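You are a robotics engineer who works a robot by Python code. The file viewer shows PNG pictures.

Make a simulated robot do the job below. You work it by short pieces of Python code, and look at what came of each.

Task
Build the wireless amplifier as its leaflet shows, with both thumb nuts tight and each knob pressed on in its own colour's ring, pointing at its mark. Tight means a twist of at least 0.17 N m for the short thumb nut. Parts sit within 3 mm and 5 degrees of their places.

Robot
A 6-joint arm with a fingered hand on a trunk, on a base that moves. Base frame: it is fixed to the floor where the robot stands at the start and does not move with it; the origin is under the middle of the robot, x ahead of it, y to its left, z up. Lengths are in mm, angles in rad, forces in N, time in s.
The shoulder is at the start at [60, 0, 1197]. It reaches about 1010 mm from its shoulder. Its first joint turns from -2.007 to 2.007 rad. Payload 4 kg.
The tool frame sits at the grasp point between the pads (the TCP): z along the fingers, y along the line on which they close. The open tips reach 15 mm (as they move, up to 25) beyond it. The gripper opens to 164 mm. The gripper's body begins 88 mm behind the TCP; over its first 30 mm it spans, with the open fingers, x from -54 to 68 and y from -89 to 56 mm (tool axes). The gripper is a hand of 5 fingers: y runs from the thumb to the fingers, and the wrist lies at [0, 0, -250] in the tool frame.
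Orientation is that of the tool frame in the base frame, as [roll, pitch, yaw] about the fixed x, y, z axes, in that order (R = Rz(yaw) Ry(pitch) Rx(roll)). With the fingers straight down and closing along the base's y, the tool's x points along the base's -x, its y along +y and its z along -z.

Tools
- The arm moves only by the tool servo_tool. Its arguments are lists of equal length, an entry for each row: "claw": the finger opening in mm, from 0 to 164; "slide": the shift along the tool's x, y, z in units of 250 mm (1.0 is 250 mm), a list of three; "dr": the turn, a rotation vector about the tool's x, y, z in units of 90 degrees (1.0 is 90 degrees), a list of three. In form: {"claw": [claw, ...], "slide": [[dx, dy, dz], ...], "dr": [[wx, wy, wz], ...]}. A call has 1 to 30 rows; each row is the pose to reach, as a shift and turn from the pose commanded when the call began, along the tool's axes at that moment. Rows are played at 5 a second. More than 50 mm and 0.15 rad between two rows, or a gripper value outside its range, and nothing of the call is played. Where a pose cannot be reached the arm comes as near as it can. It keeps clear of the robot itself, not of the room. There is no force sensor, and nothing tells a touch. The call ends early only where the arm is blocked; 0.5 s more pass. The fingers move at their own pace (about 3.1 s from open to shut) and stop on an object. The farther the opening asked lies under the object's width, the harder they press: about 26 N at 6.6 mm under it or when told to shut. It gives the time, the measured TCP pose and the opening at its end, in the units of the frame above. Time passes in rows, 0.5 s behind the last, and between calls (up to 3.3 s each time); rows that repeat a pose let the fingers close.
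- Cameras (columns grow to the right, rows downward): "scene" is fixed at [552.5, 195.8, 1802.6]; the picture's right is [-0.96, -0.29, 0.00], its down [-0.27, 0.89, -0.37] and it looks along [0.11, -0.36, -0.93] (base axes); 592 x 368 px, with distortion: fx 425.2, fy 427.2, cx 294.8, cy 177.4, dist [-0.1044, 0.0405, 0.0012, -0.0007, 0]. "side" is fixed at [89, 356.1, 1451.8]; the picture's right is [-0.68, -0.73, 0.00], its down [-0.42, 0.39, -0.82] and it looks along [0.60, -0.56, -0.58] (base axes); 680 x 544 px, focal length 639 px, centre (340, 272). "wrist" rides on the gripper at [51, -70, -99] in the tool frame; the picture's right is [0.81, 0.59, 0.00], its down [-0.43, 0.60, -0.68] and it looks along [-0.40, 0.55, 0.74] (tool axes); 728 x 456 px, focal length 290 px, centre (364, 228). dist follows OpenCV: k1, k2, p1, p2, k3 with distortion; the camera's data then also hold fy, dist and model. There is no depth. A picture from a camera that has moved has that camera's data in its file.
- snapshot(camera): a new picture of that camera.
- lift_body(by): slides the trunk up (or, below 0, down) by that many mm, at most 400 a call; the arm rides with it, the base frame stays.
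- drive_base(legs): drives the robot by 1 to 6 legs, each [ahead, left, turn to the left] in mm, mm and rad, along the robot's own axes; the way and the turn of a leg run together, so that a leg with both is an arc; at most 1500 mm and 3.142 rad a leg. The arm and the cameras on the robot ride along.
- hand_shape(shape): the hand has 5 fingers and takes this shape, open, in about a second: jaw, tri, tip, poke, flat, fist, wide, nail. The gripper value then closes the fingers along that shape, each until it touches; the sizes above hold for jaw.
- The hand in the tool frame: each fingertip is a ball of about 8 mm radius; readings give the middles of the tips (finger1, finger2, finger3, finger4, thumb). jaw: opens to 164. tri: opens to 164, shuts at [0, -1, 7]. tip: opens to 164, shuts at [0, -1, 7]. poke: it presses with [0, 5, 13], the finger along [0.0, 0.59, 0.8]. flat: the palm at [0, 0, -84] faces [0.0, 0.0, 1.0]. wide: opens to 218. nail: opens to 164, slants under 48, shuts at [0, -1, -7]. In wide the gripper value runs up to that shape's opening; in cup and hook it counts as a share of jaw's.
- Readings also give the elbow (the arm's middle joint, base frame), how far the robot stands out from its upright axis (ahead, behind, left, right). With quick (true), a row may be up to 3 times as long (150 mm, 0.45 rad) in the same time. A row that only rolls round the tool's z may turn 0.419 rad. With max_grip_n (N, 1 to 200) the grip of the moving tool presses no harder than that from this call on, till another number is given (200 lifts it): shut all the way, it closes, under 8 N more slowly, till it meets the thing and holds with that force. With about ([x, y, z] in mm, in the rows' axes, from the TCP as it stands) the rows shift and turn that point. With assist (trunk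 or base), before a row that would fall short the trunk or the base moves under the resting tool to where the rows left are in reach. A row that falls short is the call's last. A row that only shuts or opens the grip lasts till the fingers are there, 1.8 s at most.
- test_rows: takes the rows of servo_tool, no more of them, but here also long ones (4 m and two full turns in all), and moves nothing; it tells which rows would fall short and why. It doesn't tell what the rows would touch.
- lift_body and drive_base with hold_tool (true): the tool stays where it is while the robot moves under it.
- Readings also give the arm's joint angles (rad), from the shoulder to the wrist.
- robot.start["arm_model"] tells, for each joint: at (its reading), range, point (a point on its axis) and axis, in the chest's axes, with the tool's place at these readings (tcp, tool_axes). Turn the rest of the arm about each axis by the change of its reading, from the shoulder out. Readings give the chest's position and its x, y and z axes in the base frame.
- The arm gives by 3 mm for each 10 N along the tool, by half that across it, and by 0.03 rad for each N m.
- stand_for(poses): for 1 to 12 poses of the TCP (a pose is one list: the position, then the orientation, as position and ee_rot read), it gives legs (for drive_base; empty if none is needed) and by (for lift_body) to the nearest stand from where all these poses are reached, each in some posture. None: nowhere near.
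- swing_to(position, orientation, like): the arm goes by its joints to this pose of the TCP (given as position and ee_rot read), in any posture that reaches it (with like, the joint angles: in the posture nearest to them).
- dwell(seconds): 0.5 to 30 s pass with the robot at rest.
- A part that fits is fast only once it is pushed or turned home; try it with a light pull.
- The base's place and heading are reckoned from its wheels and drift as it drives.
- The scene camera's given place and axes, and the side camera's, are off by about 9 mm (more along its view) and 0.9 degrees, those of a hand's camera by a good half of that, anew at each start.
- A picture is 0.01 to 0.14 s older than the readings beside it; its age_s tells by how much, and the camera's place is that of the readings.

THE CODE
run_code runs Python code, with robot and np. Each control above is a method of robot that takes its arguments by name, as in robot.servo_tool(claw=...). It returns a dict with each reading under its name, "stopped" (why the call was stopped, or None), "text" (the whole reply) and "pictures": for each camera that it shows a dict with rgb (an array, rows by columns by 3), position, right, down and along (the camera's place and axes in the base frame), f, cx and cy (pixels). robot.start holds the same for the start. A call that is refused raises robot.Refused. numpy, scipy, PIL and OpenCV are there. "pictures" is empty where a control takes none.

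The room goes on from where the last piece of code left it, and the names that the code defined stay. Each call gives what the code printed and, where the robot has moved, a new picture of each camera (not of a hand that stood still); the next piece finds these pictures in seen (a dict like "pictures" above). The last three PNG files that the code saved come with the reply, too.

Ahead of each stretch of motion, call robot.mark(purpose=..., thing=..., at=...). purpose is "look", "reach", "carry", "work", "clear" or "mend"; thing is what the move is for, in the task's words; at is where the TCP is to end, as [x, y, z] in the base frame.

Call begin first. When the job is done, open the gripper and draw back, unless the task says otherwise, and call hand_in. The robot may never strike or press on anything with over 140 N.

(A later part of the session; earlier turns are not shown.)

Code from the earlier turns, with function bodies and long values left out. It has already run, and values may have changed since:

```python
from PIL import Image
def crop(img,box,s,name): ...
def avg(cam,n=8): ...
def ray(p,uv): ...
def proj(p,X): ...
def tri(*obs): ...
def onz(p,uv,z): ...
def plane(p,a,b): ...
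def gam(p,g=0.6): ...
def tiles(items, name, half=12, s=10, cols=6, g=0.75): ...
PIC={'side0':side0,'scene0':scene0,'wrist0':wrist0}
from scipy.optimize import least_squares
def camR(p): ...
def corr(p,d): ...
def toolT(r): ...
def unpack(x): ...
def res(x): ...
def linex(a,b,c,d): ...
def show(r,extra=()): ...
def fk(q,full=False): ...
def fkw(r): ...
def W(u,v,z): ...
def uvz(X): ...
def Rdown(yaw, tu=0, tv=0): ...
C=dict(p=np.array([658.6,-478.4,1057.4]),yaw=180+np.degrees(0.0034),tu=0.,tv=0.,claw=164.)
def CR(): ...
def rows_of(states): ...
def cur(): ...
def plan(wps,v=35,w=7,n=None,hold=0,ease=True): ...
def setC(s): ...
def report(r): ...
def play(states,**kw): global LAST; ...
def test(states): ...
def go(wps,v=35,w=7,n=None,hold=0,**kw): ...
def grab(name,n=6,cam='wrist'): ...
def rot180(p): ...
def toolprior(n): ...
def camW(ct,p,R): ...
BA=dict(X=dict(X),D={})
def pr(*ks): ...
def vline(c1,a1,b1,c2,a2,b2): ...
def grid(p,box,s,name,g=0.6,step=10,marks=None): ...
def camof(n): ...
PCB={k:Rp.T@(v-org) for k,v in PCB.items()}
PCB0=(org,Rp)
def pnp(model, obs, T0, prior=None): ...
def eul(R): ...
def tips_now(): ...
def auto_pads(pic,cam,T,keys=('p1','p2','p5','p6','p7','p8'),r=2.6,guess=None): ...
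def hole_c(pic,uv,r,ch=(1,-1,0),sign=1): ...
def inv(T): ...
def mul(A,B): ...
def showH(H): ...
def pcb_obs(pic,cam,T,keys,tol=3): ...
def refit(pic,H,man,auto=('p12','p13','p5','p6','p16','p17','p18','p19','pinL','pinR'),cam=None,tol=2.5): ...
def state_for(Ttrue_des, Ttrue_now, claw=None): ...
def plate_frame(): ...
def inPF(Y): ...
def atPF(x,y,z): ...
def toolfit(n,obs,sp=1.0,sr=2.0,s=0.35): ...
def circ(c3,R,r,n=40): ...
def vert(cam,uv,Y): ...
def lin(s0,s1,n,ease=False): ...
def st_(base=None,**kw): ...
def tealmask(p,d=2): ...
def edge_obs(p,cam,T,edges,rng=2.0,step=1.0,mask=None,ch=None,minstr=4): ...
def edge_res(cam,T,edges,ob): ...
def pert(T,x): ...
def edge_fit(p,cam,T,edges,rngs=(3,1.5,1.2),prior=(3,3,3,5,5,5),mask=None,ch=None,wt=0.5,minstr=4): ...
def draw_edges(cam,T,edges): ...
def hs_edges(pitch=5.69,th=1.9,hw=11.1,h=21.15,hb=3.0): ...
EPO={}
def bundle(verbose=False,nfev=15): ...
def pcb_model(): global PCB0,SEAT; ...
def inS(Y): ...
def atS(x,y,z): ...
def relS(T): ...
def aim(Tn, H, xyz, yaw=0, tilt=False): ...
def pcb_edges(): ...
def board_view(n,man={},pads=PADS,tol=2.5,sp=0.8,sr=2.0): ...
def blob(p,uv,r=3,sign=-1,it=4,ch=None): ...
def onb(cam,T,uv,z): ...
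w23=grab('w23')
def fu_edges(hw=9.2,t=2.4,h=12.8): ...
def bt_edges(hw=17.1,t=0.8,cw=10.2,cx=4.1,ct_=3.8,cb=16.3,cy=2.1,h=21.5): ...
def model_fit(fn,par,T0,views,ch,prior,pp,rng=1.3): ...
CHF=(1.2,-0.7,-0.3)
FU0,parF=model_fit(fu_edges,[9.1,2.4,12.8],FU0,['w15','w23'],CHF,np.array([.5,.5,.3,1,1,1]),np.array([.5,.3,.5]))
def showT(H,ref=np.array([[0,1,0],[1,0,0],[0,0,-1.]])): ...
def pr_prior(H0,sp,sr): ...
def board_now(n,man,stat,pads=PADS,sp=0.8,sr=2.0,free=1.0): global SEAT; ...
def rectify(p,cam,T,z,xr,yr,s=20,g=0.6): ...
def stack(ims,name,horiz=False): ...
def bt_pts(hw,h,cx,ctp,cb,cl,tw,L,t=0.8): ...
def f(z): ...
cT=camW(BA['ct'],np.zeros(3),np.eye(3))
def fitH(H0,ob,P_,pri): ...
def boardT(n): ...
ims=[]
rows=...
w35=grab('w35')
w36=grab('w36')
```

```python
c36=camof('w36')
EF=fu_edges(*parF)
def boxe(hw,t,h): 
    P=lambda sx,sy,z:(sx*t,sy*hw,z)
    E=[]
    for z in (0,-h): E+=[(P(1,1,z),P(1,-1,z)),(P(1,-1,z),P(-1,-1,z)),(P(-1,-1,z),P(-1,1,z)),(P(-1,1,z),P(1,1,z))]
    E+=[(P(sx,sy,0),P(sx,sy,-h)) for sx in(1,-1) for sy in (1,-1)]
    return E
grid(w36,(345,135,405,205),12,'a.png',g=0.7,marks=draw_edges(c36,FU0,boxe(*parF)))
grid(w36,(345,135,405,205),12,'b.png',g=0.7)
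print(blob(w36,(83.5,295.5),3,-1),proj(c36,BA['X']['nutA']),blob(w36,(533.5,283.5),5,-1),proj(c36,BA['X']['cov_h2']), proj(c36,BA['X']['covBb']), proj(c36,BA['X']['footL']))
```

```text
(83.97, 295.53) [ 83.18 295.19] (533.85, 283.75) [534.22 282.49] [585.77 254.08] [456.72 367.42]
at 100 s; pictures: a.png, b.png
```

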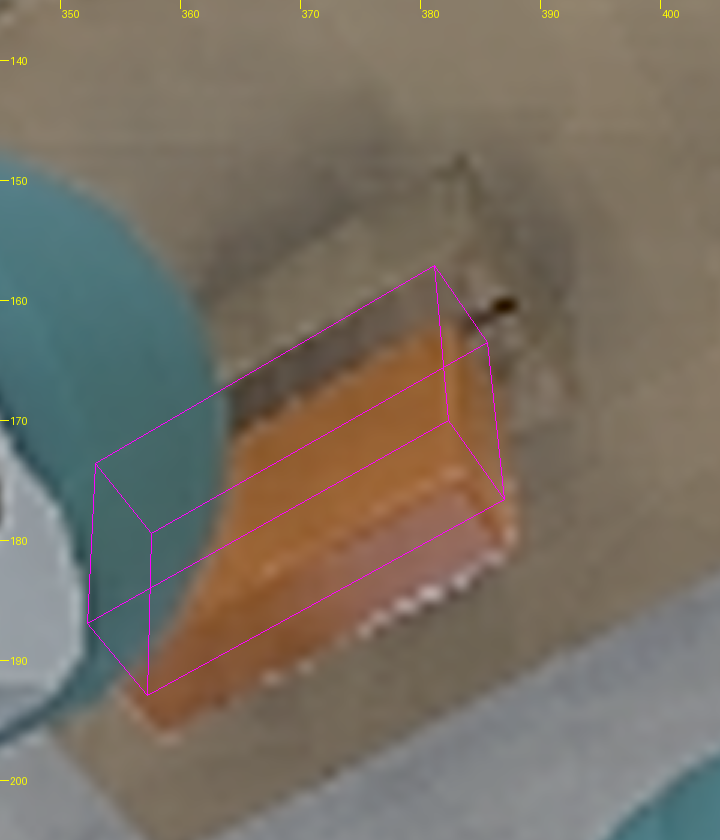

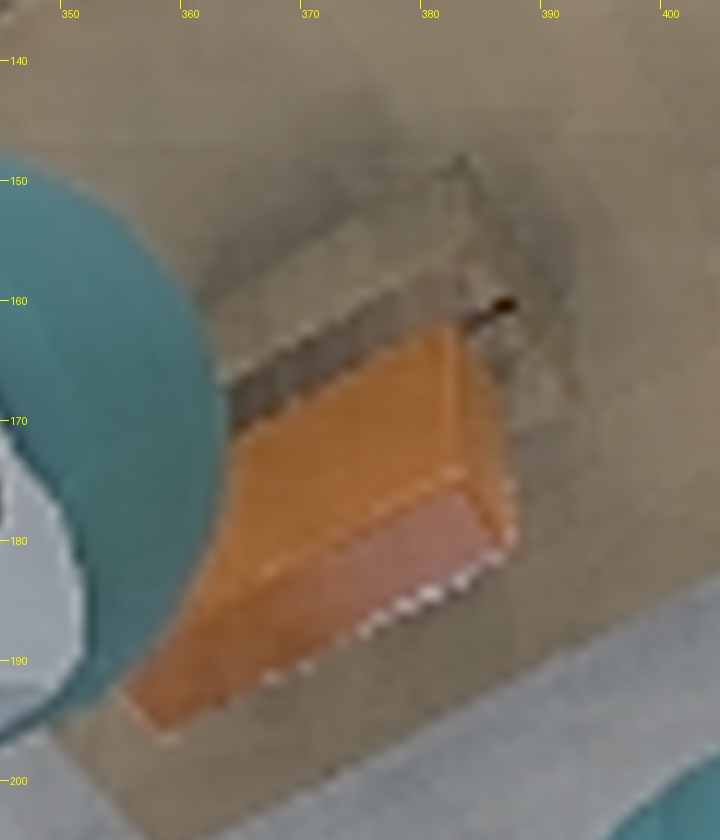

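```python
Tn36=toolfit('w36',{'nutA':(83.97,295.53),'cov_h2':(533.85,283.75)})
c36=camW(BA['ct'],*Tn36)
FU1=edge_fit(w36,c36,pert(FU0,np.r_[W(2.3,-0.7,0),0,0,0]),EF,rngs=(2.5,1.5,1.2),prior=(3,3,0.1,1,1,3),mask=tealmask(w36,1),ch=CHF,minstr=3)
print(uvz(FU1[0]),eul(FU1[1]))
grid(w36,(345,135,405,205),12,'a.png',g=0.7,marks=draw_edges(c36,FU1,boxe(*parF)))
```

```text
toolfit px [-0.   0.1  0.  -0.1] true-cmd [-1.19  1.56 -0.23] [-1.7 -1.2 -3.1]
edges 69 rms 0.15 dx [-0.75  0.1   0.01 -0.23 -0.21 -0.94] +- [0.09 0.12 0.1  0.77 0.47 0.74]
[574.21 -79.14 823.38] [-0.48 -0.26 -3.09]
at 100 s; pictures: a.png
```

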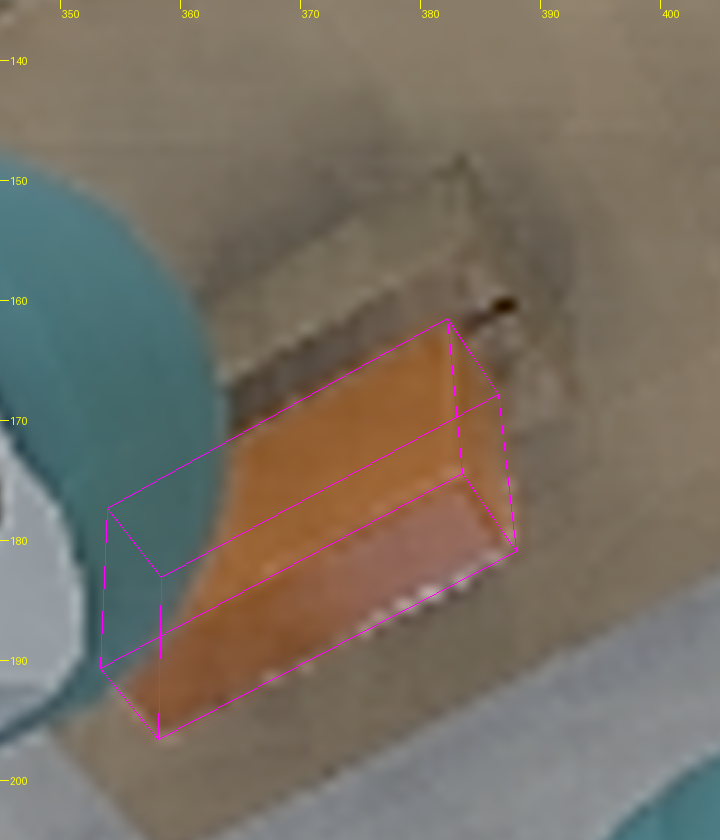

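```python
err=Tn36[0]-C['p']; err[2]=0
pg=FU1[0]-err; pg[2]=826.2
robot.mark(purpose='reach',thing='fuse',at=pg.tolist())
rows=plan([dict(p=pg+[0,0,12],yaw=97.9,claw=20),dict(p=pg,claw=16)],v=12)
rows+=[st_(rows[-1],claw=8),st_(rows[-1],claw=0),st_(rows[-1],claw=0)]
play(rows,max_grip_n=13)
w37=grab('w37')
grid(w37,(330,140,440,250),8,'a.png',g=0.7)
```

```text
t103.1 stop=None cmd uvz [575.4 -80.7 826.2] yaw 97.9 read-cmd [-2.07  2.04 -1.2 ] [-0.9 -0.7 -2.7] fk-cmd [-2.76  1.39 -0.57] [-2.5 -0.8 -2.7] w 3.0
   q [-0.646, 0.716, 0.0, 2.367, -0.017, 0.058, 0.531] chest [261.1, -193.7, 1236.5] tips [[100.9, -33.5, -1.2], [5.6, 7.7, 6.9], [-6.2, 7.2, 6.7], [-104.1, -34.2, -2.6], [0.1, -8.3, 6.3]]
at 103 s; pictures: scene, wrist, side, a.png
```

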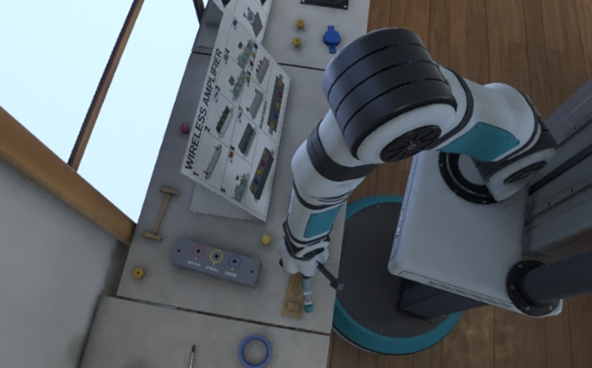

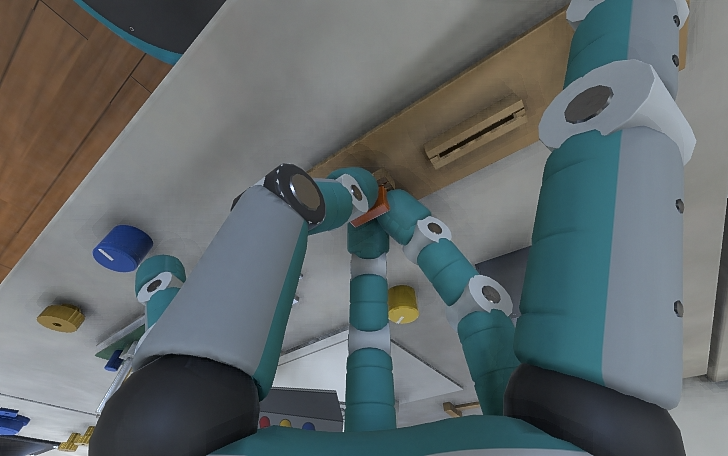

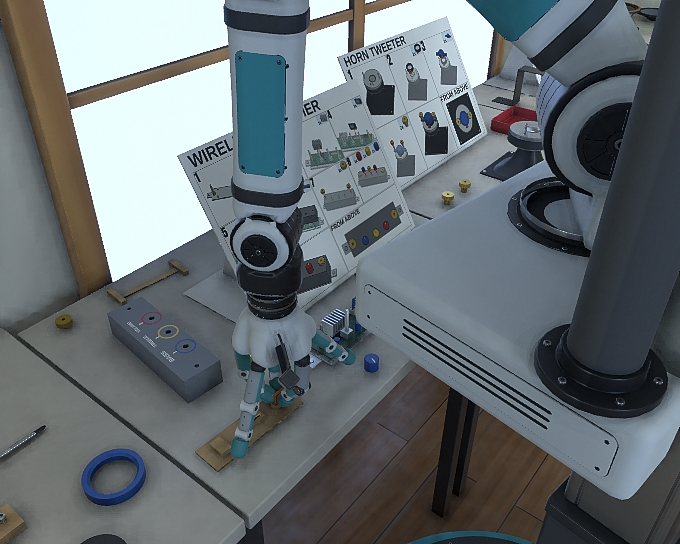

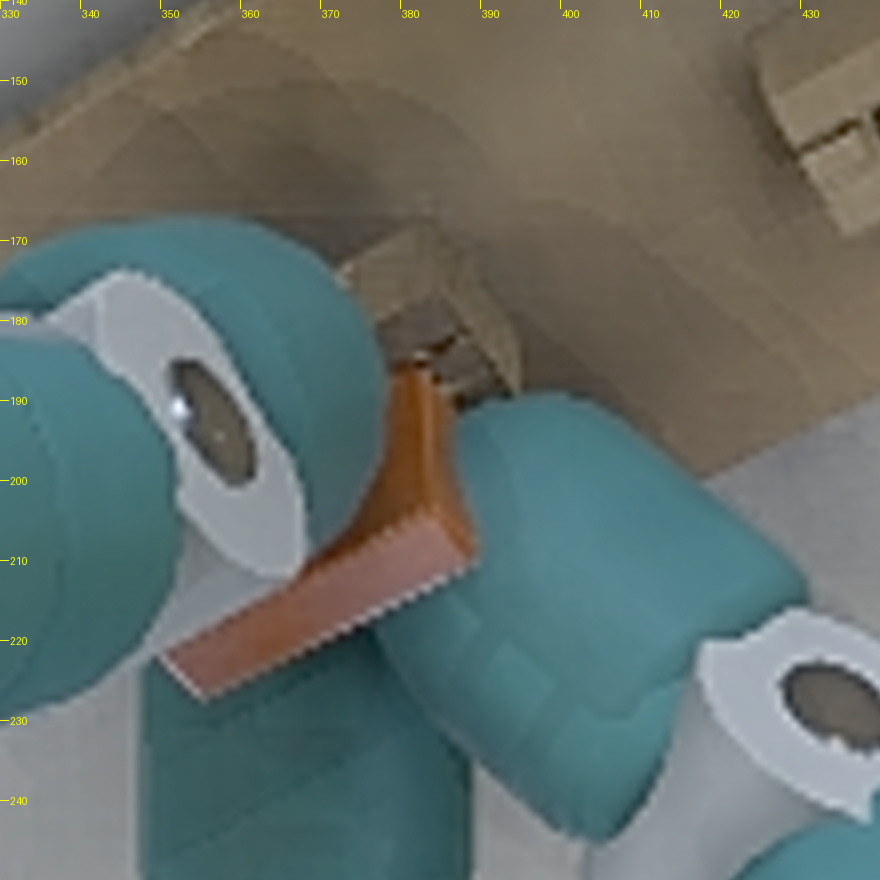

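```python
def fu_pts(hw,t,h): return dict(TLN=(-t,hw,0),TLF=(t,hw,0),TRN=(-t,-hw,0),TRF=(t,-hw,0),BLN=(-t,hw,-h))
PFu=fu_pts(*parF)
ob37={'TLN':(383.5,203.7),'TLF':(390.2,210.3),'TRN':(349.6,221.8),'TRF':(355.6,227.9),'BLN':(382.8,185.3)}
Tn37=(C['p']+err,CR())
HF0=mul(inv(Tn37),FU1); showT(HF0)
HF37=fitH(HF0,ob37,PFu,[2,2,.5,4,4,5]); showT(HF37)
grid(w37,(340,170,400,235),12,'a.png',g=0.7,marks=draw_edges(cT,HF37,boxe(*parF)))
```

```text
in tool [-0.    0.    2.82] [-0.48 -0.26 -2.99]
[-0.67  0.53 -1.16  1.42  1.96  2.24] [ 1.3  0.1 -2.3 -0.   1.1 -0.5  1.  -1.3 -1.   1.4 -0.3  0.3 -2.3  0.4  0.5  0.4]
in tool [-0.67  0.53  1.66] [ 0.97  1.69 -0.74]
at 103 s; pictures: a.png
```

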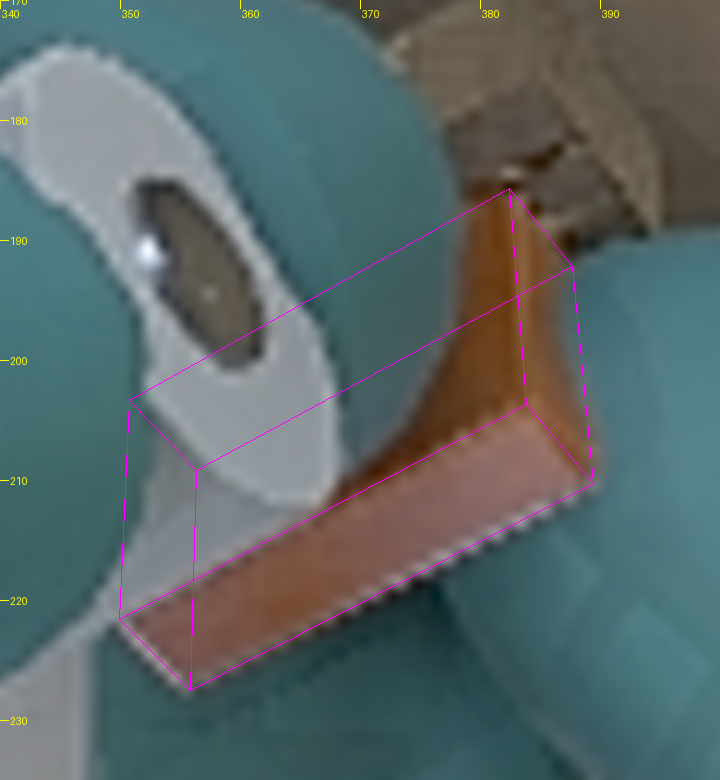

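```python
ob36={'TLN':(383.2,174.3),'TLF':(388.2,180.6),'TRF':(358.3,196.7),'BLN':(382.5,161.7)}
def f(z):
    Pp=fu_pts(*z[:3]); H=pert(HF0,z[3:9]); F=pert(FU1,z[9:15])
    r=[(np.array(proj(cT,[H[0]+H[1]@np.array(Pp[k]) for k in ob37]))-np.array(list(ob37.values()))).ravel()/0.3,
       (np.array(proj(c36,[F[0]+F[1]@np.array(Pp[k]) for k in ob36]))-np.array(list(ob36.values()))).ravel()/0.3,
       z[3:9]/[2,2,1,3,3,5],z[9:15]/[1,1,.4,1,1,2],[(H[0][2]-(826.1-F[0][2]))/0.3],(z[:3]-parF)/[.4,.3,.5]]
    return np.concatenate(r)
so=least_squares(f,np.r_[parF,np.zeros(12)]); print(so.x,so.fun.round(1)); parF2=so.x[:3]; HF37=pert(HF0,so.x[3:9]); showT(HF37); PFu=fu_pts(*parF2)
# carry
Tn37=(C['p']+W(-1.0,1.4,0),CR())
tgt=aim(Tn37,HF37,(14.45,-66.35,7.6+5.8+parF2[2]+30),yaw=0); print(uvz(tgt['p']),tgt)
robot.mark(purpose='carry',thing='fuse',at=tgt['p'].tolist())
p0=C['p'].copy()
rows=[st_(d=[0,0,3]),st_(d=[0,0,8]),st_(d=[0,0,17])]
Csave=dict(C); setC(rows[-1])
rows+=plan([dict(p=p0+[0,0,45]+W(2,-8,0)),dict(p=W(595,-150,893)),dict(p=W(612,-310,895),yaw=tgt['yaw']+4),dict(p=tgt['p']+[0,0,14],yaw=tgt['yaw']+4)],v=36)
C.update(Csave); print(len(rows),[uvz(r[:3]).round().tolist() for r in rows])
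```

```text
[ 9.34  2.36 12.96 -1.09  1.08 -0.39  1.96  2.11  2.73 -0.06 -0.06  0.08  0.38 -0.71  0.88] [ 1.2 -0.3 -1.7  0.   0.2 -0.2  0.8 -0.7 -0.5  0.9  0.8 -0.6  0.   0.8 -0.9  1.2  0.  -1.2 -0.5  0.5 -0.4  0.7  0.7  0.5 -0.1 -0.1  0.2  0.4 -0.7
  0.4 -0.7  0.5  0.3 -0. ]
in tool [-1.09  1.08  2.43] [ 1.51  1.82 -0.25]
[ 614.13 -348.17  869.31] {'p': array([ 656.61, -259.32,  869.31]), 'yaw': np.float64(98.8556710702397), 'tu': np.float64(-0.000191058546070368), 'tv': np.float64(6.916130961574686e-05)}
14 [[575.0, -81.0, 829.0], [575.0, -81.0, 834.0], [575.0, -81.0, 843.0], [576.0, -83.0, 856.0], [578.0, -90.0, 873.0], [587.0, -118.0, 887.0], [595.0, -152.0, 893.0], [601.0, -184.0, 894.0], [604.0, -217.0, 894.0], [608.0, -251.0, 895.0], [610.0, -284.0, 895.0], [612.0, -317.0, 894.0], [614.0, -338.0, 888.0], [614.0, -348.0, 883.0]]
at 103 s; pictures: none, as the robot has not moved
```

```python
tgt=aim(Tn37,HF37,(14.45,-66.35,7.6+5.8+parF2[2]+7),yaw=2.0); print(uvz(tgt['p']),tgt['yaw'])
robot.mark(purpose='carry',thing='fuse',at=tgt['p'].tolist())
p0=C['p'].copy()
rows=[st_(d=[0,0,3]),st_(d=[0,0,8]),st_(d=[0,0,17])]
Csave=dict(C); setC(rows[-1])
rows+=plan([dict(p=p0+[0,0,45]+W(2,-8,0)),dict(p=W(595,-150,893)),dict(p=W(611,-315,895),yaw=tgt['yaw']+1),dict(p=tgt['p']+[0,0,32],yaw=tgt['yaw']+1),dict(p=tgt['p'],yaw=tgt['yaw'])],v=34)
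C.update(Csave); print(len(rows),[uvz(r[:3]).round().tolist() for r in rows])
play(rows)
w38=grab('w38')
grid(w38,(330,140,440,250),8,'a.png',g=0.6)
Image.fromarray(gam(w38,0.7)).resize((1456,912),Image.BICUBIC).save('b.png')
```

```text
[ 614.1  -348.22  846.31] 100.85539178529746
15 [[575.0, -81.0, 829.0], [575.0, -81.0, 834.0], [575.0, -81.0, 843.0], [576.0, -83.0, 856.0], [578.0, -90.0, 873.0], [587.0, -118.0, 887.0], [595.0, -153.0, 893.0], [600.0, -185.0, 894.0], [604.0, -219.0, 894.0], [606.0, -253.0, 895.0], [609.0, -286.0, 895.0], [611.0, -318.0, 895.0], [614.0, -348.0, 879.0], [614.0, -348.0, 860.0], [614.0, -348.0, 846.0]]
t106.6 stop=None cmd uvz [ 614.1  -348.22  846.31] yaw 100.9 read-cmd [-1.72  2.73 -0.31] [-0.7  3.5  4.7] fk-cmd [-1.46  2.69  0.63] [-1.4  4.2  4.7] w 2.7
   q [0.187, 0.66, 0.0, 2.344, -0.01, 0.141, -0.368] chest [261.4, -194.4, 1237.1] tips [[95.1, -30.6, 2.9], [5.9, 6.5, 7.7], [-6.2, 7.2, 6.7], [-88.9, -29.2, 4.4], [0.1, -8.3, 6.3]]
at 107 s; pictures: scene, wrist, side, a.png, b.png
```

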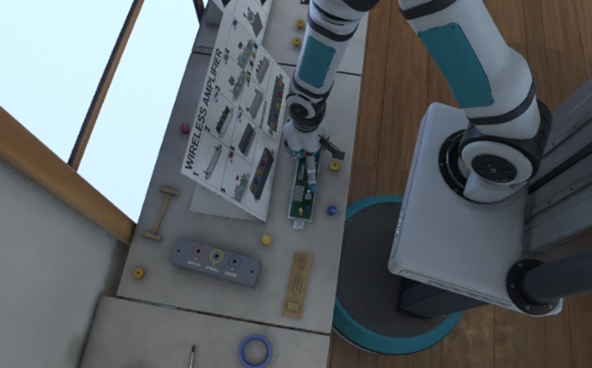

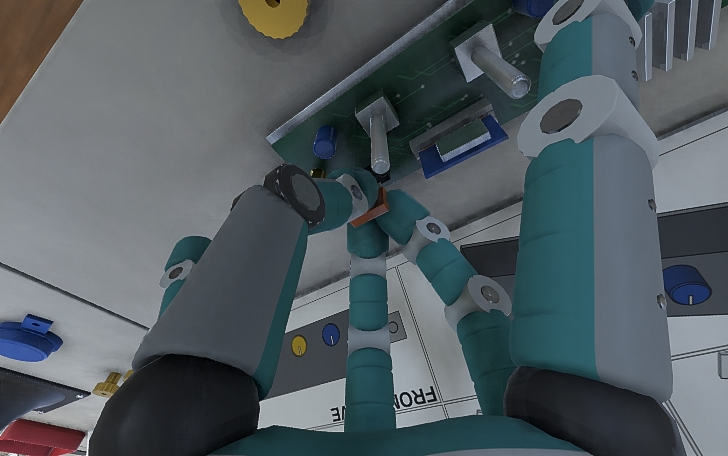

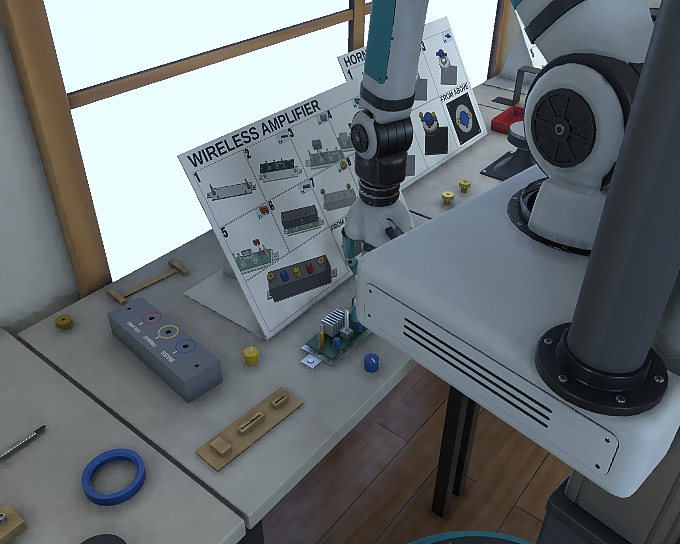

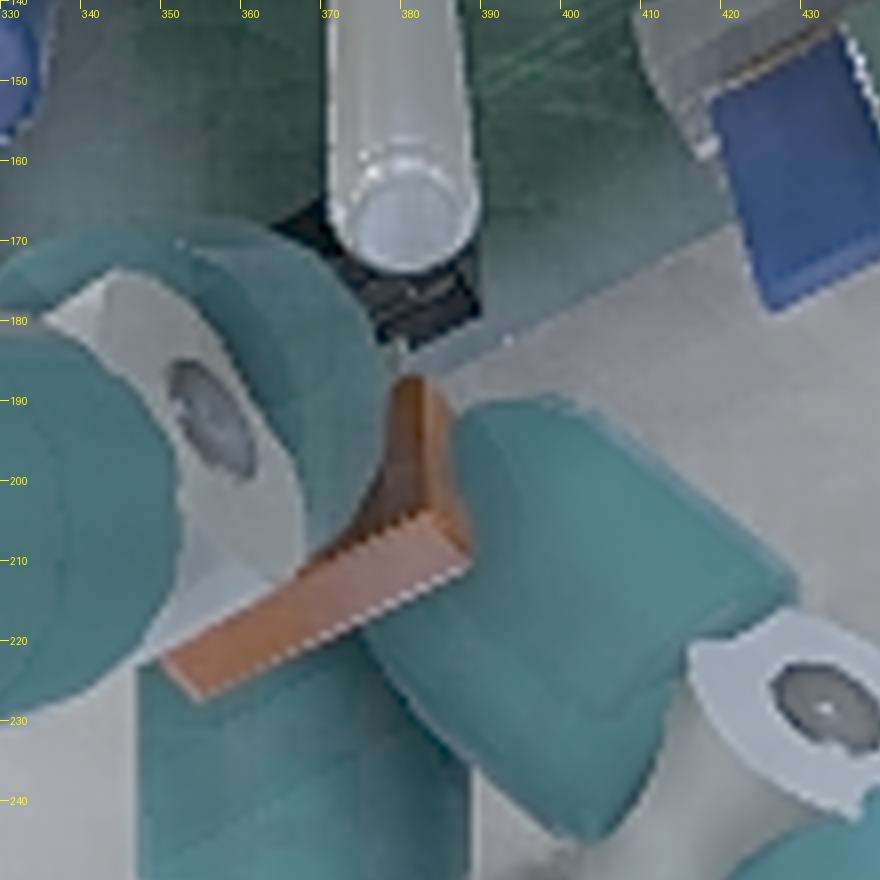

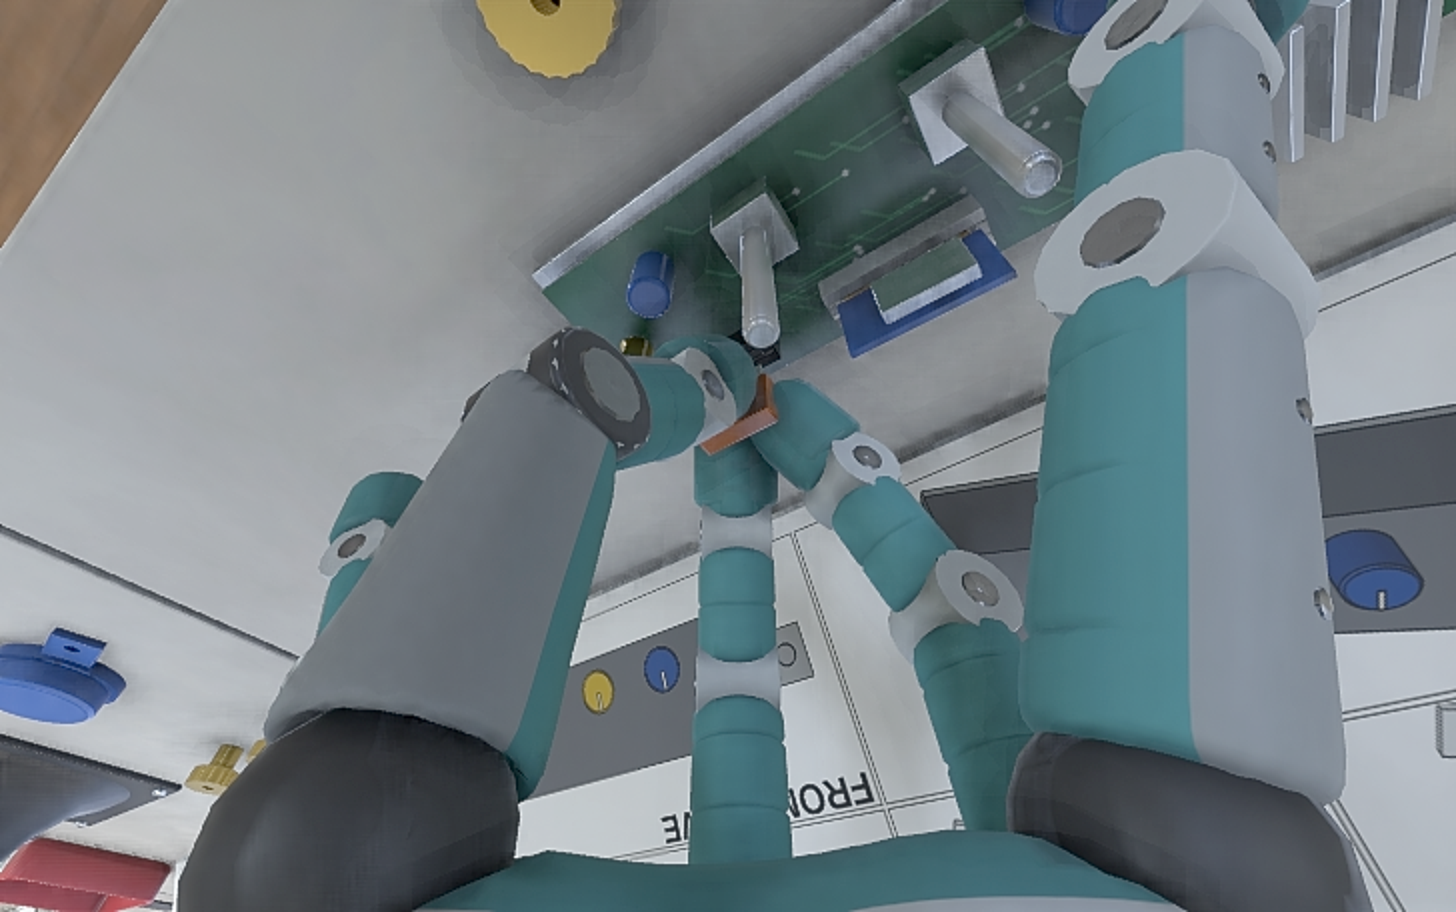

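```python
grid(w38,(440,10,540,115),8,'a.png',g=0.7)
grid(w38,(255,120,345,190),10,'b.png',g=0.7)
c38=camof('w38')
print({k:proj(c38,atS(*PCB[k])).round(1) for k in ['shaft2','shaft3','pot3a','pot3b','pot3c','pcbRN','cap3','wsRF','wsRN']},{k:proj(c38,BA['X'][k]).round(1) for k in ['plNR','lfA','lfB','lfS','lfD','lfT']})
grid(w38,(340,80,410,150),12,'c.png',g=0.7)
```

```text
{'shaft2': array([519.3,  92.6]), 'shaft3': array([382. , 170.6]), 'pot3a': array([356.7, 116.8]), 'pot3b': array([384.2,  98.3]), 'pot3c': array([400.4, 126. ]), 'pcbRN': array([272.9, 146.4]), 'cap3': array([325.8, 150.4]), 'wsRF': array([420.7, 165.8]), 'wsRN': array([411.8, 150.8])} {'plNR': array([ 827.7, -277.8]), 'lfA': array([370.8, 333.9]), 'lfB': array([491.4, 310. ]), 'lfS': array([448.2, 270.8]), 'lfD': array([246.4, 375.2]), 'lfT': array([393.8, 327.1])}
at 107 s; pictures: a.png, b.png, c.png
```

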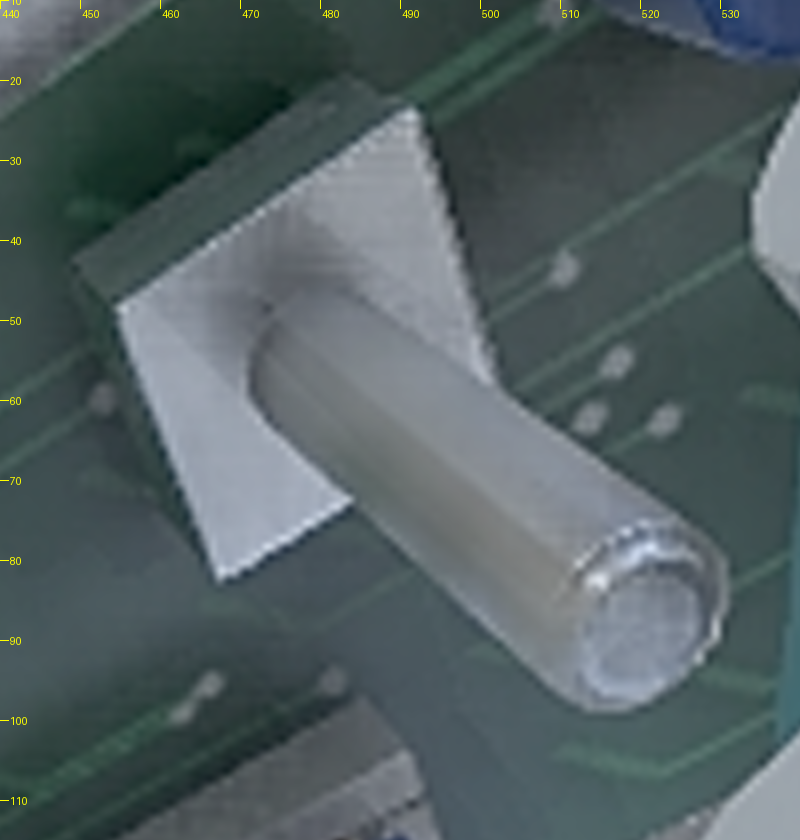

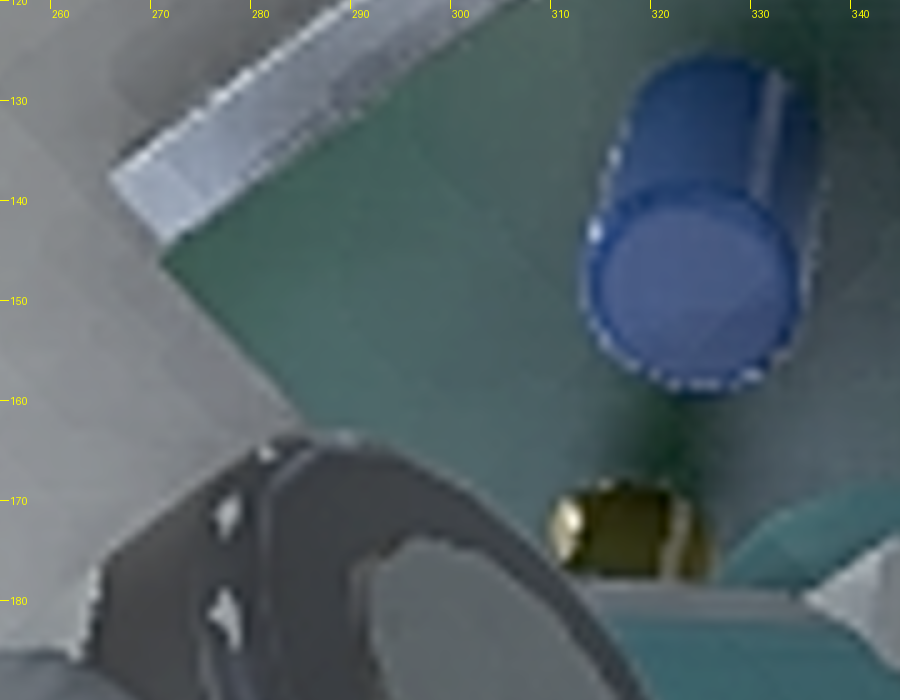

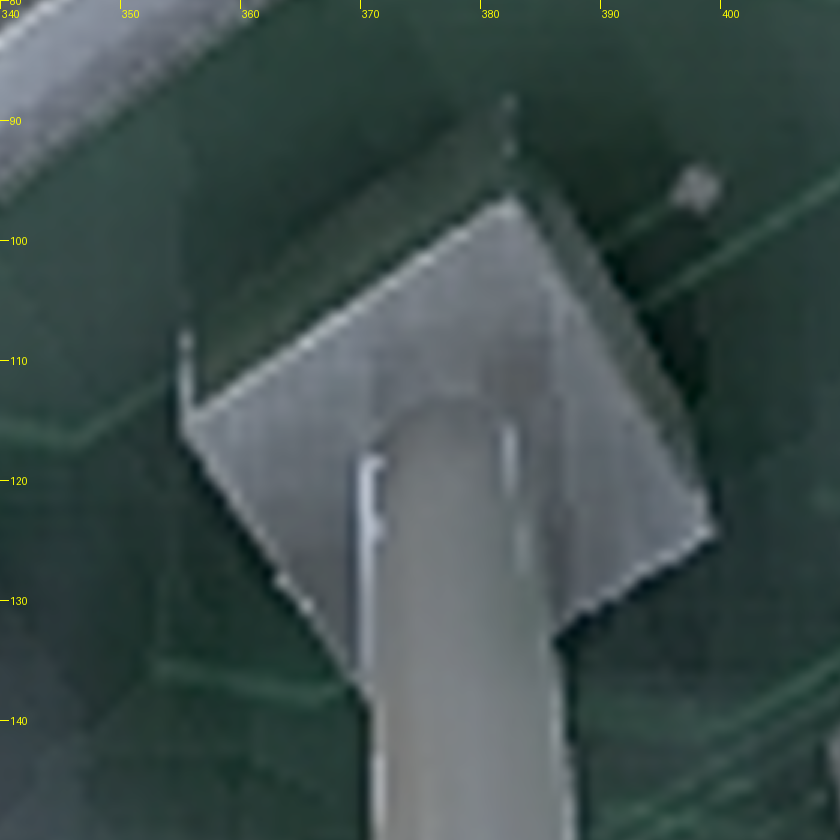

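```python
print({k:PCB[k].round(2) for k in ['shaft1','shaft2','shaft3','cap2','cap3','pot3a','pot3b','pot3c']})
Tn38=board_now('w38',{'shaft2':(520.2,89.3),'shaft3':(380.5,167.7),'pot3a':(355.2,115.4),'pot3b':(382.6,96.2),'pot3c':(399.9,124.4),'pcbRN':(270.8,146.0),'cap3':(324.4,148.8)},{},free=0.5)
c38=camW(BA['ct'],*Tn38)
ob38={'TLN':(383.3,203.6),'TLF':(389.4,210.2),'TRN':(349.5,222.0),'TRF':(355.0,228.0),'BLN':(382.6,186.4)}
HF38=fitH(HF37,ob38,PFu,[1,1,.4,2,2,2]); showT(HF38)
BL=(np.array([0,0,-parF2[2]-5.8]),np.eye(3))
print(relS(mul(mul(Tn38,HF38),BL)))
def sockm(cam,z=7.6): return [proj(cam,[atS(*a,z) for a in [(10,-55.2),(18.9,-55.2),(18.9,-77.5),(10,-77.5),(10,-55.2)]])]
bl=[proj(cT,[HF38[0]+HF38[1]@np.array(a) for a in [(-.4,7.5,-13),(-.4,7.5,-18.8),(-.4,-7.5,-18.8)]])]
grid(w38,(340,160,400,235),12,'a.png',g=0.5,marks=draw_edges(cT,HF38,boxe(*parF2))+sockm(c38)+bl)
grid(w38,(365,165,400,200),24,'b.png',g=0.45)
print(tips_now())
```

```text
{'shaft1': array([-11.71,  43.89,  49.24]), 'shaft2': array([-11.63,  -0.49,  49.07]), 'shaft3': array([-11.31, -44.7 ,  49.24]), 'cap2': array([-16.52,  21.36,  14.11]), 'cap3': array([-14.97, -70.14,  14.19]), 'pot3a': array([-18.73, -50.92,  10.71]), 'pot3b': array([-18.83, -37.33,  10.65]), 'pot3c': array([ -5.04, -37.36,  10.64])}
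{'p1': (-0.1, 0.8), 'p2': (0.4, 0.3), 'p6': (0.3, 0.1), 'p7': (0.5, -0.2), 'p10': (-0.3, 0.2), 'p14': (0.1, 0.0), 'shaft2': (-1.9, -1.1), 'shaft3': (0.7, 3.0), 'pot3a': (0.1, -1.2), 'pot3b': (0.8, -0.3), 'pot3c': (-1.5, -0.7), 'pcbRN': (0.4, -1.9), 'cap3': (-0.6, 0.6)}
true-cmd [-0.08  1.52 -0.84] [0.7 3.6 4.8] board in plate [-0.32 -0.28  0.91] -0.04070809179019719
[-0.21 -0.04  0.01 -0.72 -1.83 -0.25] [ 0.5 -0.2 -0.4  0.9 -0.9 -0.4  1.2  0.2 -0.4 -0.4 -0.2 -0.   0.  -0.4 -0.9 -0.1]
in tool [-1.29  1.05  2.44] [ 0.79 -0.   -0.53]
(array([ 15.49, -66.21,  13.75]), array([0.87, 0.2 , 1.95]))
[[ 95.93 -31.08   3.31]
 [  7.19   6.89   7.31]
 [ -4.97   6.59   7.31]
 [-87.63 -29.62   5.31]
 [  1.18  -9.54   6.31]]
at 107 s; pictures: scene, wrist, side, a.png, b.png
```

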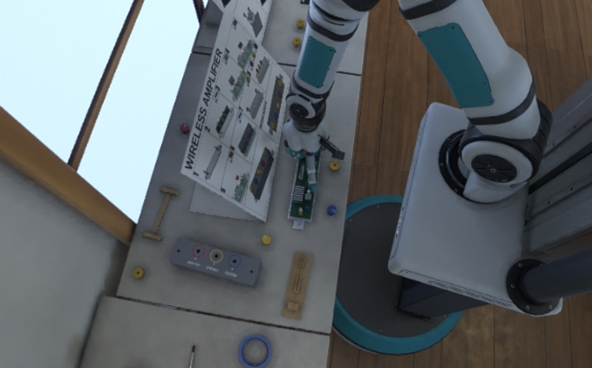

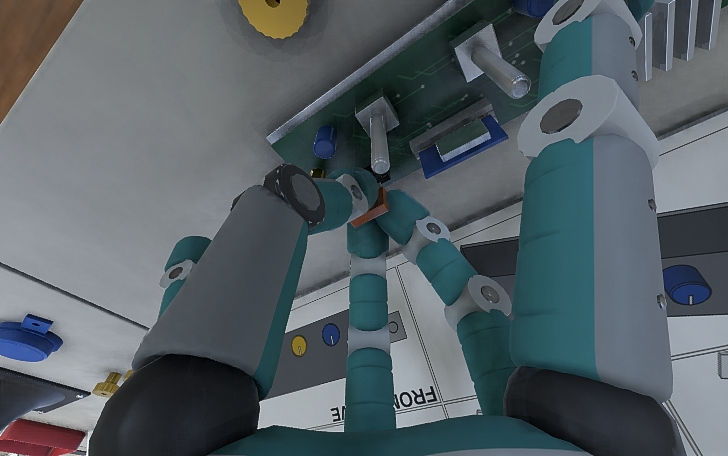

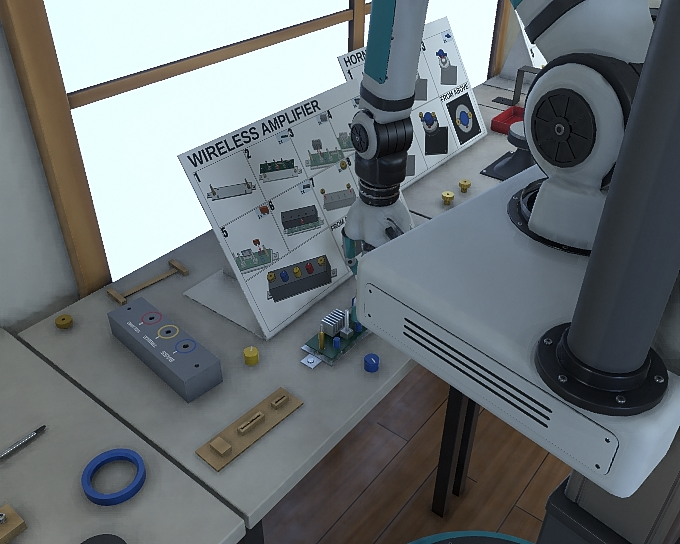

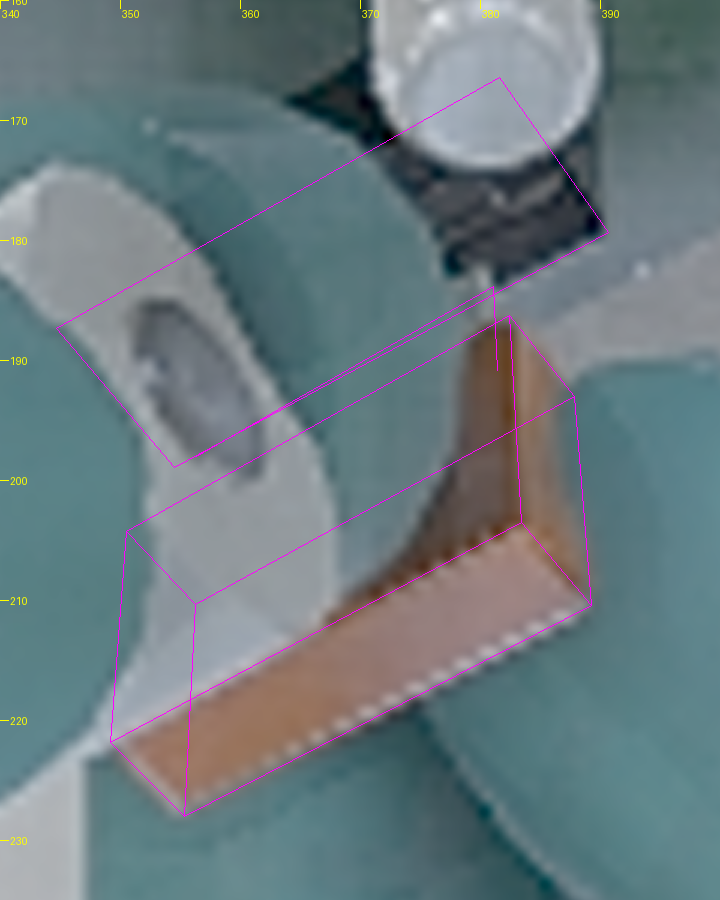

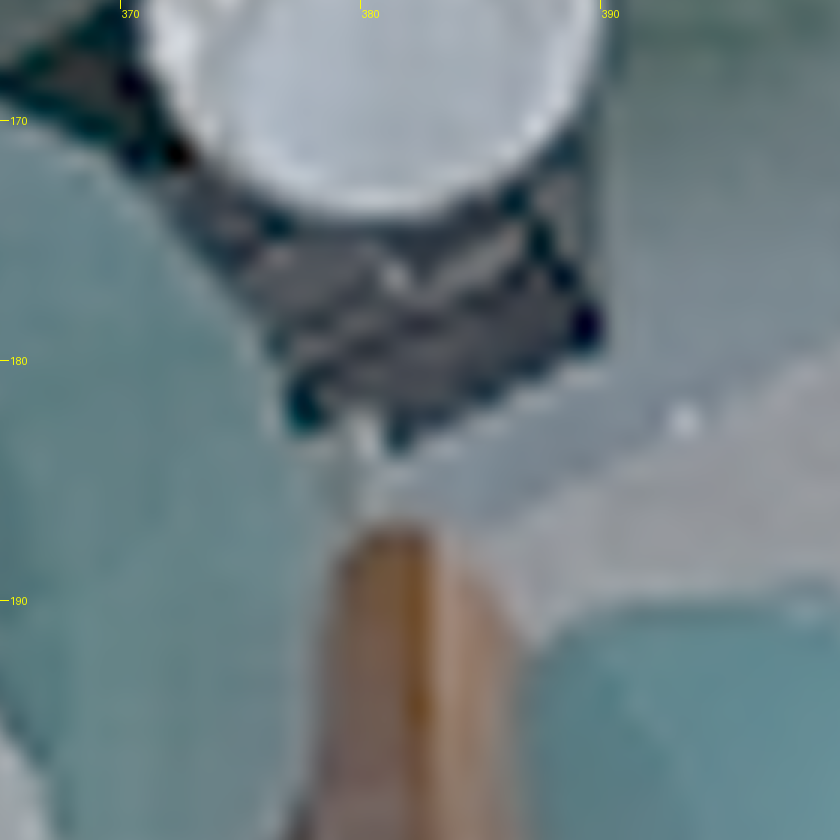

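```python
dB=SEAT[1]@np.array([-0.8,-0.25,0])
robot.mark(purpose='carry',thing='fuse',at=(C['p']+dB+[0,0,-6.5]).tolist())
y0=C['yaw']
play([st_(d=dB*.7+[0,0,-1.5],yaw=y0-0.4),st_(d=dB+[0,0,-4],yaw=y0-0.7),st_(d=dB+[0,0,-6.5],yaw=y0-0.7)],max_grip_n=10)
w39=grab('w39')
grid(w39,(340,150,410,235),10,'a.png',g=0.5)
grid(w39,(440,10,545,115),8,'b.png',g=0.7)
grid(w39,(260,85,410,165),7,'c.png',g=0.7)
```

```text
t107.6 stop=None cmd uvz [ 613.3  -348.47  839.81] yaw 100.2 read-cmd [-0.26  1.28  0.09] [-0.1  0.6  4. ] fk-cmd [-1.61  2.47  1.02] [-0.6  2.   6. ] w 1.7
   q [0.19, 0.679, 0.0, 2.34, -0.002, 0.124, -0.368] chest [261.3, -194.4, 1237.1] tips [[95.1, -30.6, 2.9], [5.9, 6.5, 7.7], [-6.2, 7.2, 6.7], [-88.9, -29.2, 4.4], [0.8, -9.2, 6.7]]
at 108 s; pictures: scene, wrist, side, a.png, b.png, c.png
```

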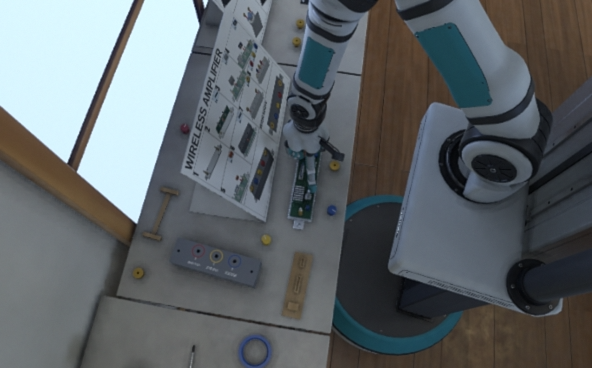

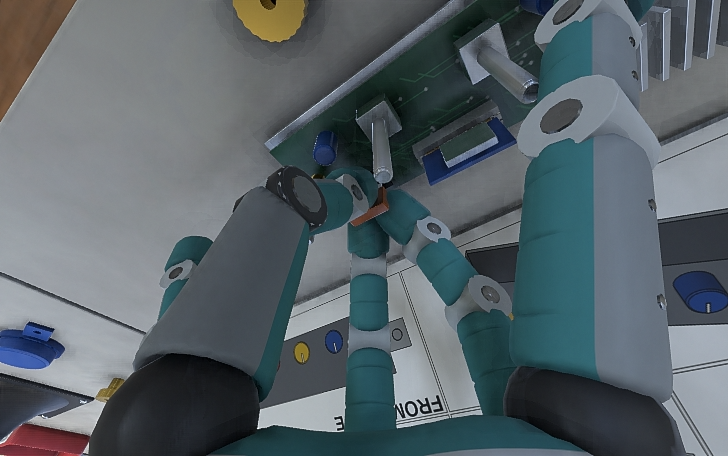

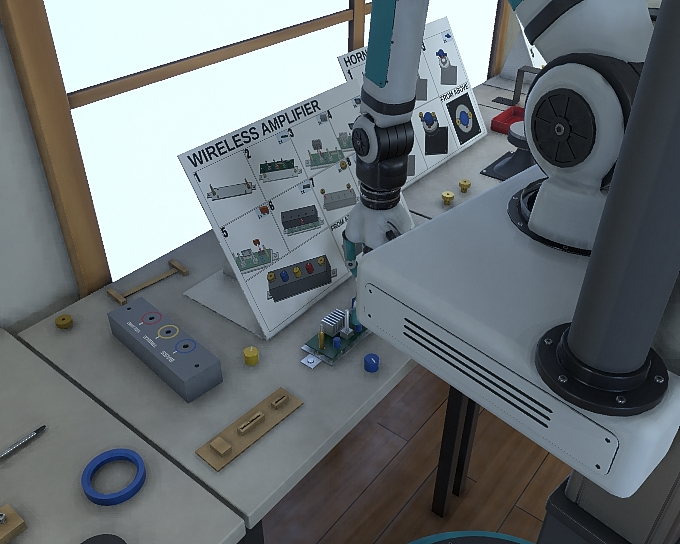

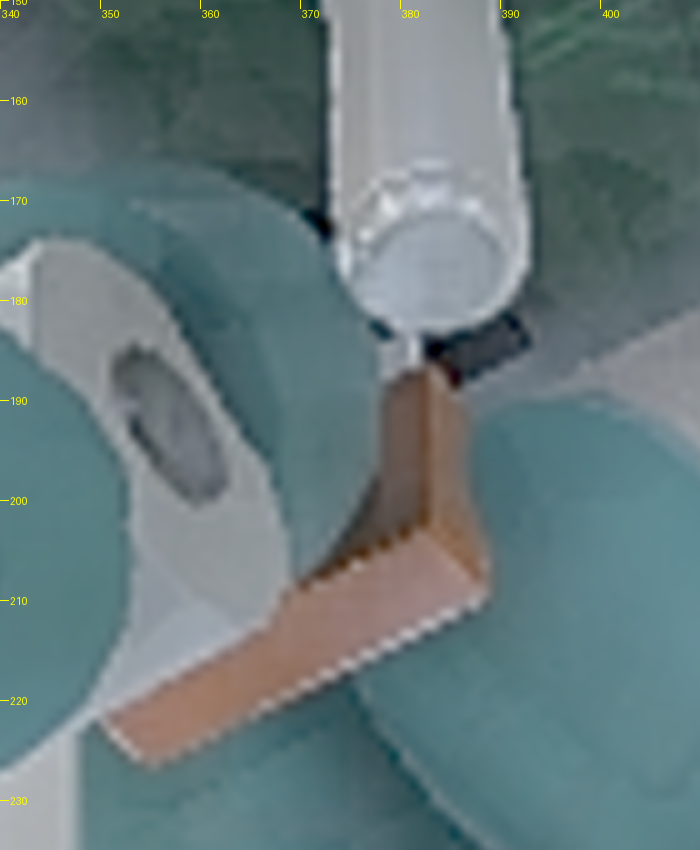

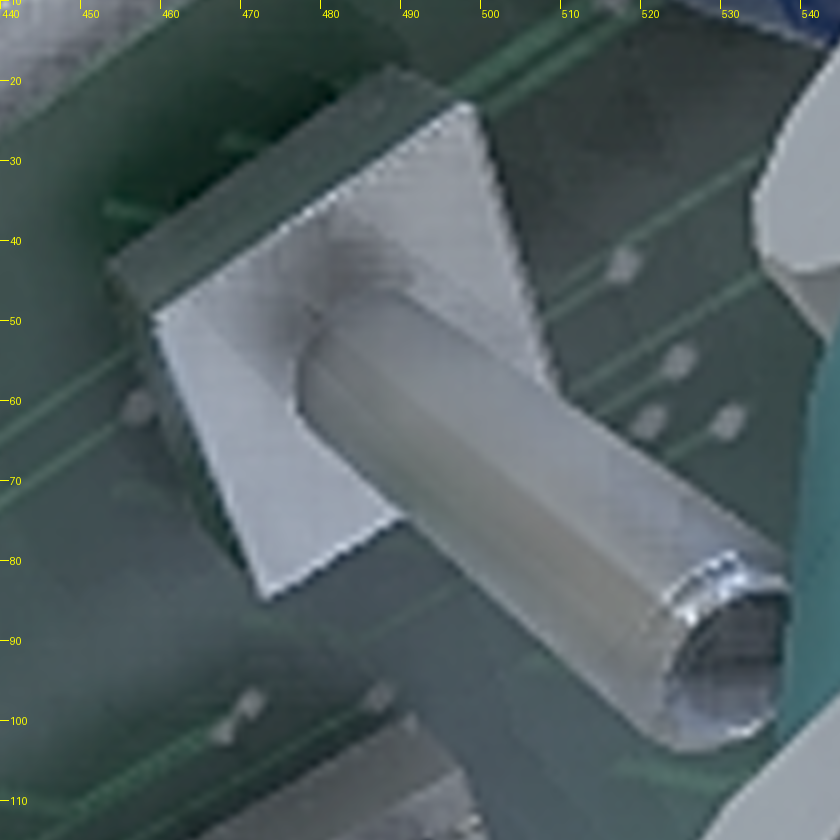

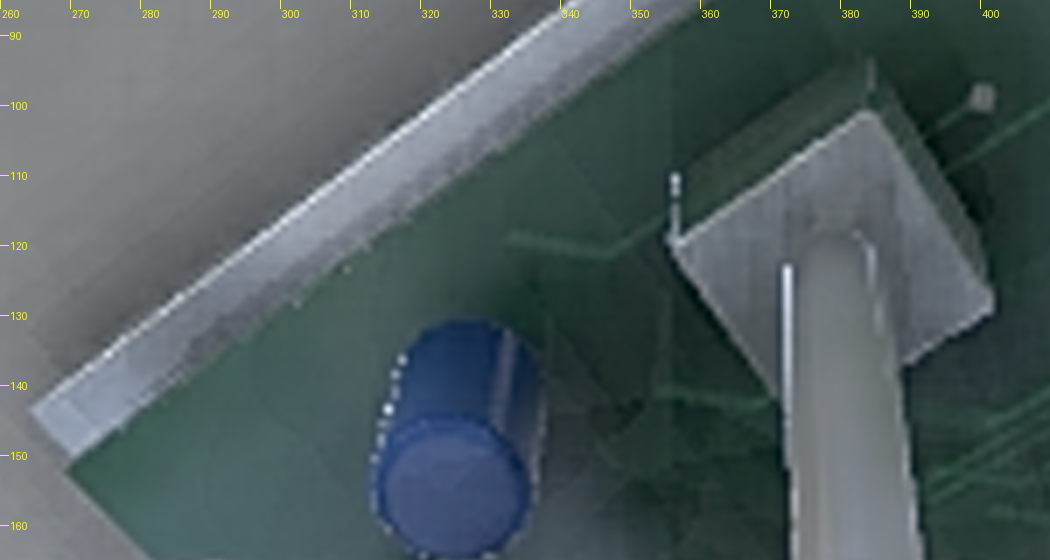

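```python
nb=blob(w39,(268,3),5,-1)
Tn39=board_now('w39',{'shaft3':(383.0,177.2),'pot3a':(355.9,119.9),'pot3b':(384.0,100.2),'pot3c':(402.2,128.8),'pcbRN':(269.4,151.6),'cap3':(324.7,155.4)},{},free=0.5)
c39=camW(BA['ct'],*Tn39)
ob39={'TLN':(382.8,202.9),'TLF':(389.2,209.4),'TRN':(349.6,221.4),'TRF':(354.8,227.1),'BLN':(383.0,186.0)}
HF39=fitH(HF38,ob39,PFu,[1,1,.3,2,2,2]); showT(HF39)
BL=(np.array([0,0,-parF2[2]-6.8]),np.eye(3))
print(relS(mul(mul(Tn39,HF39),BL)))
grid(w39,(340,160,400,235),12,'a.png',g=0.5,marks=draw_edges(cT,HF39,boxe(*parF2))+sockm(c39))
print(inS(Tn39[0]+Tn39[1]@np.array([95.1,-30.6,2.9])))
```

```text
{'p1': (-0.3, 0.8), 'p2': (0.3, 0.1), 'p6': (0.1, -0.1), 'p10': (-0.4, 0.6), 'p14': (0.1, -0.8), 'shaft3': (0.2, 1.1), 'pot3a': (0.2, -0.2), 'pot3b': (1.5, -0.6), 'pot3c': (-0.7, -0.5), 'pcbRN': (0.6, -0.4), 'cap3': (-1.4, -0.4)}
true-cmd [ 0.27  0.95 -0.18] [-0.2  1.9  4.2] board in plate [-0.62 -0.13  0.91] 0.011416871107327253
[ 0.12 -0.33  0.1   0.68 -1.5   0.6 ] [ 1.  -0.6 -0.6  1.3 -1.6 -1.1  1.8  1.  -0.6 -0.6  0.1 -0.3  0.3  0.3 -0.8  0.3]
in tool [-1.17  0.72  2.54] [ 1.47 -1.51  0.04]
(array([ 15.47, -66.87,   6.82]), array([ 1.48, -1.39,  1.73]))
[-19.14  27.91  26.29]
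at 108 s; pictures: a.png
```

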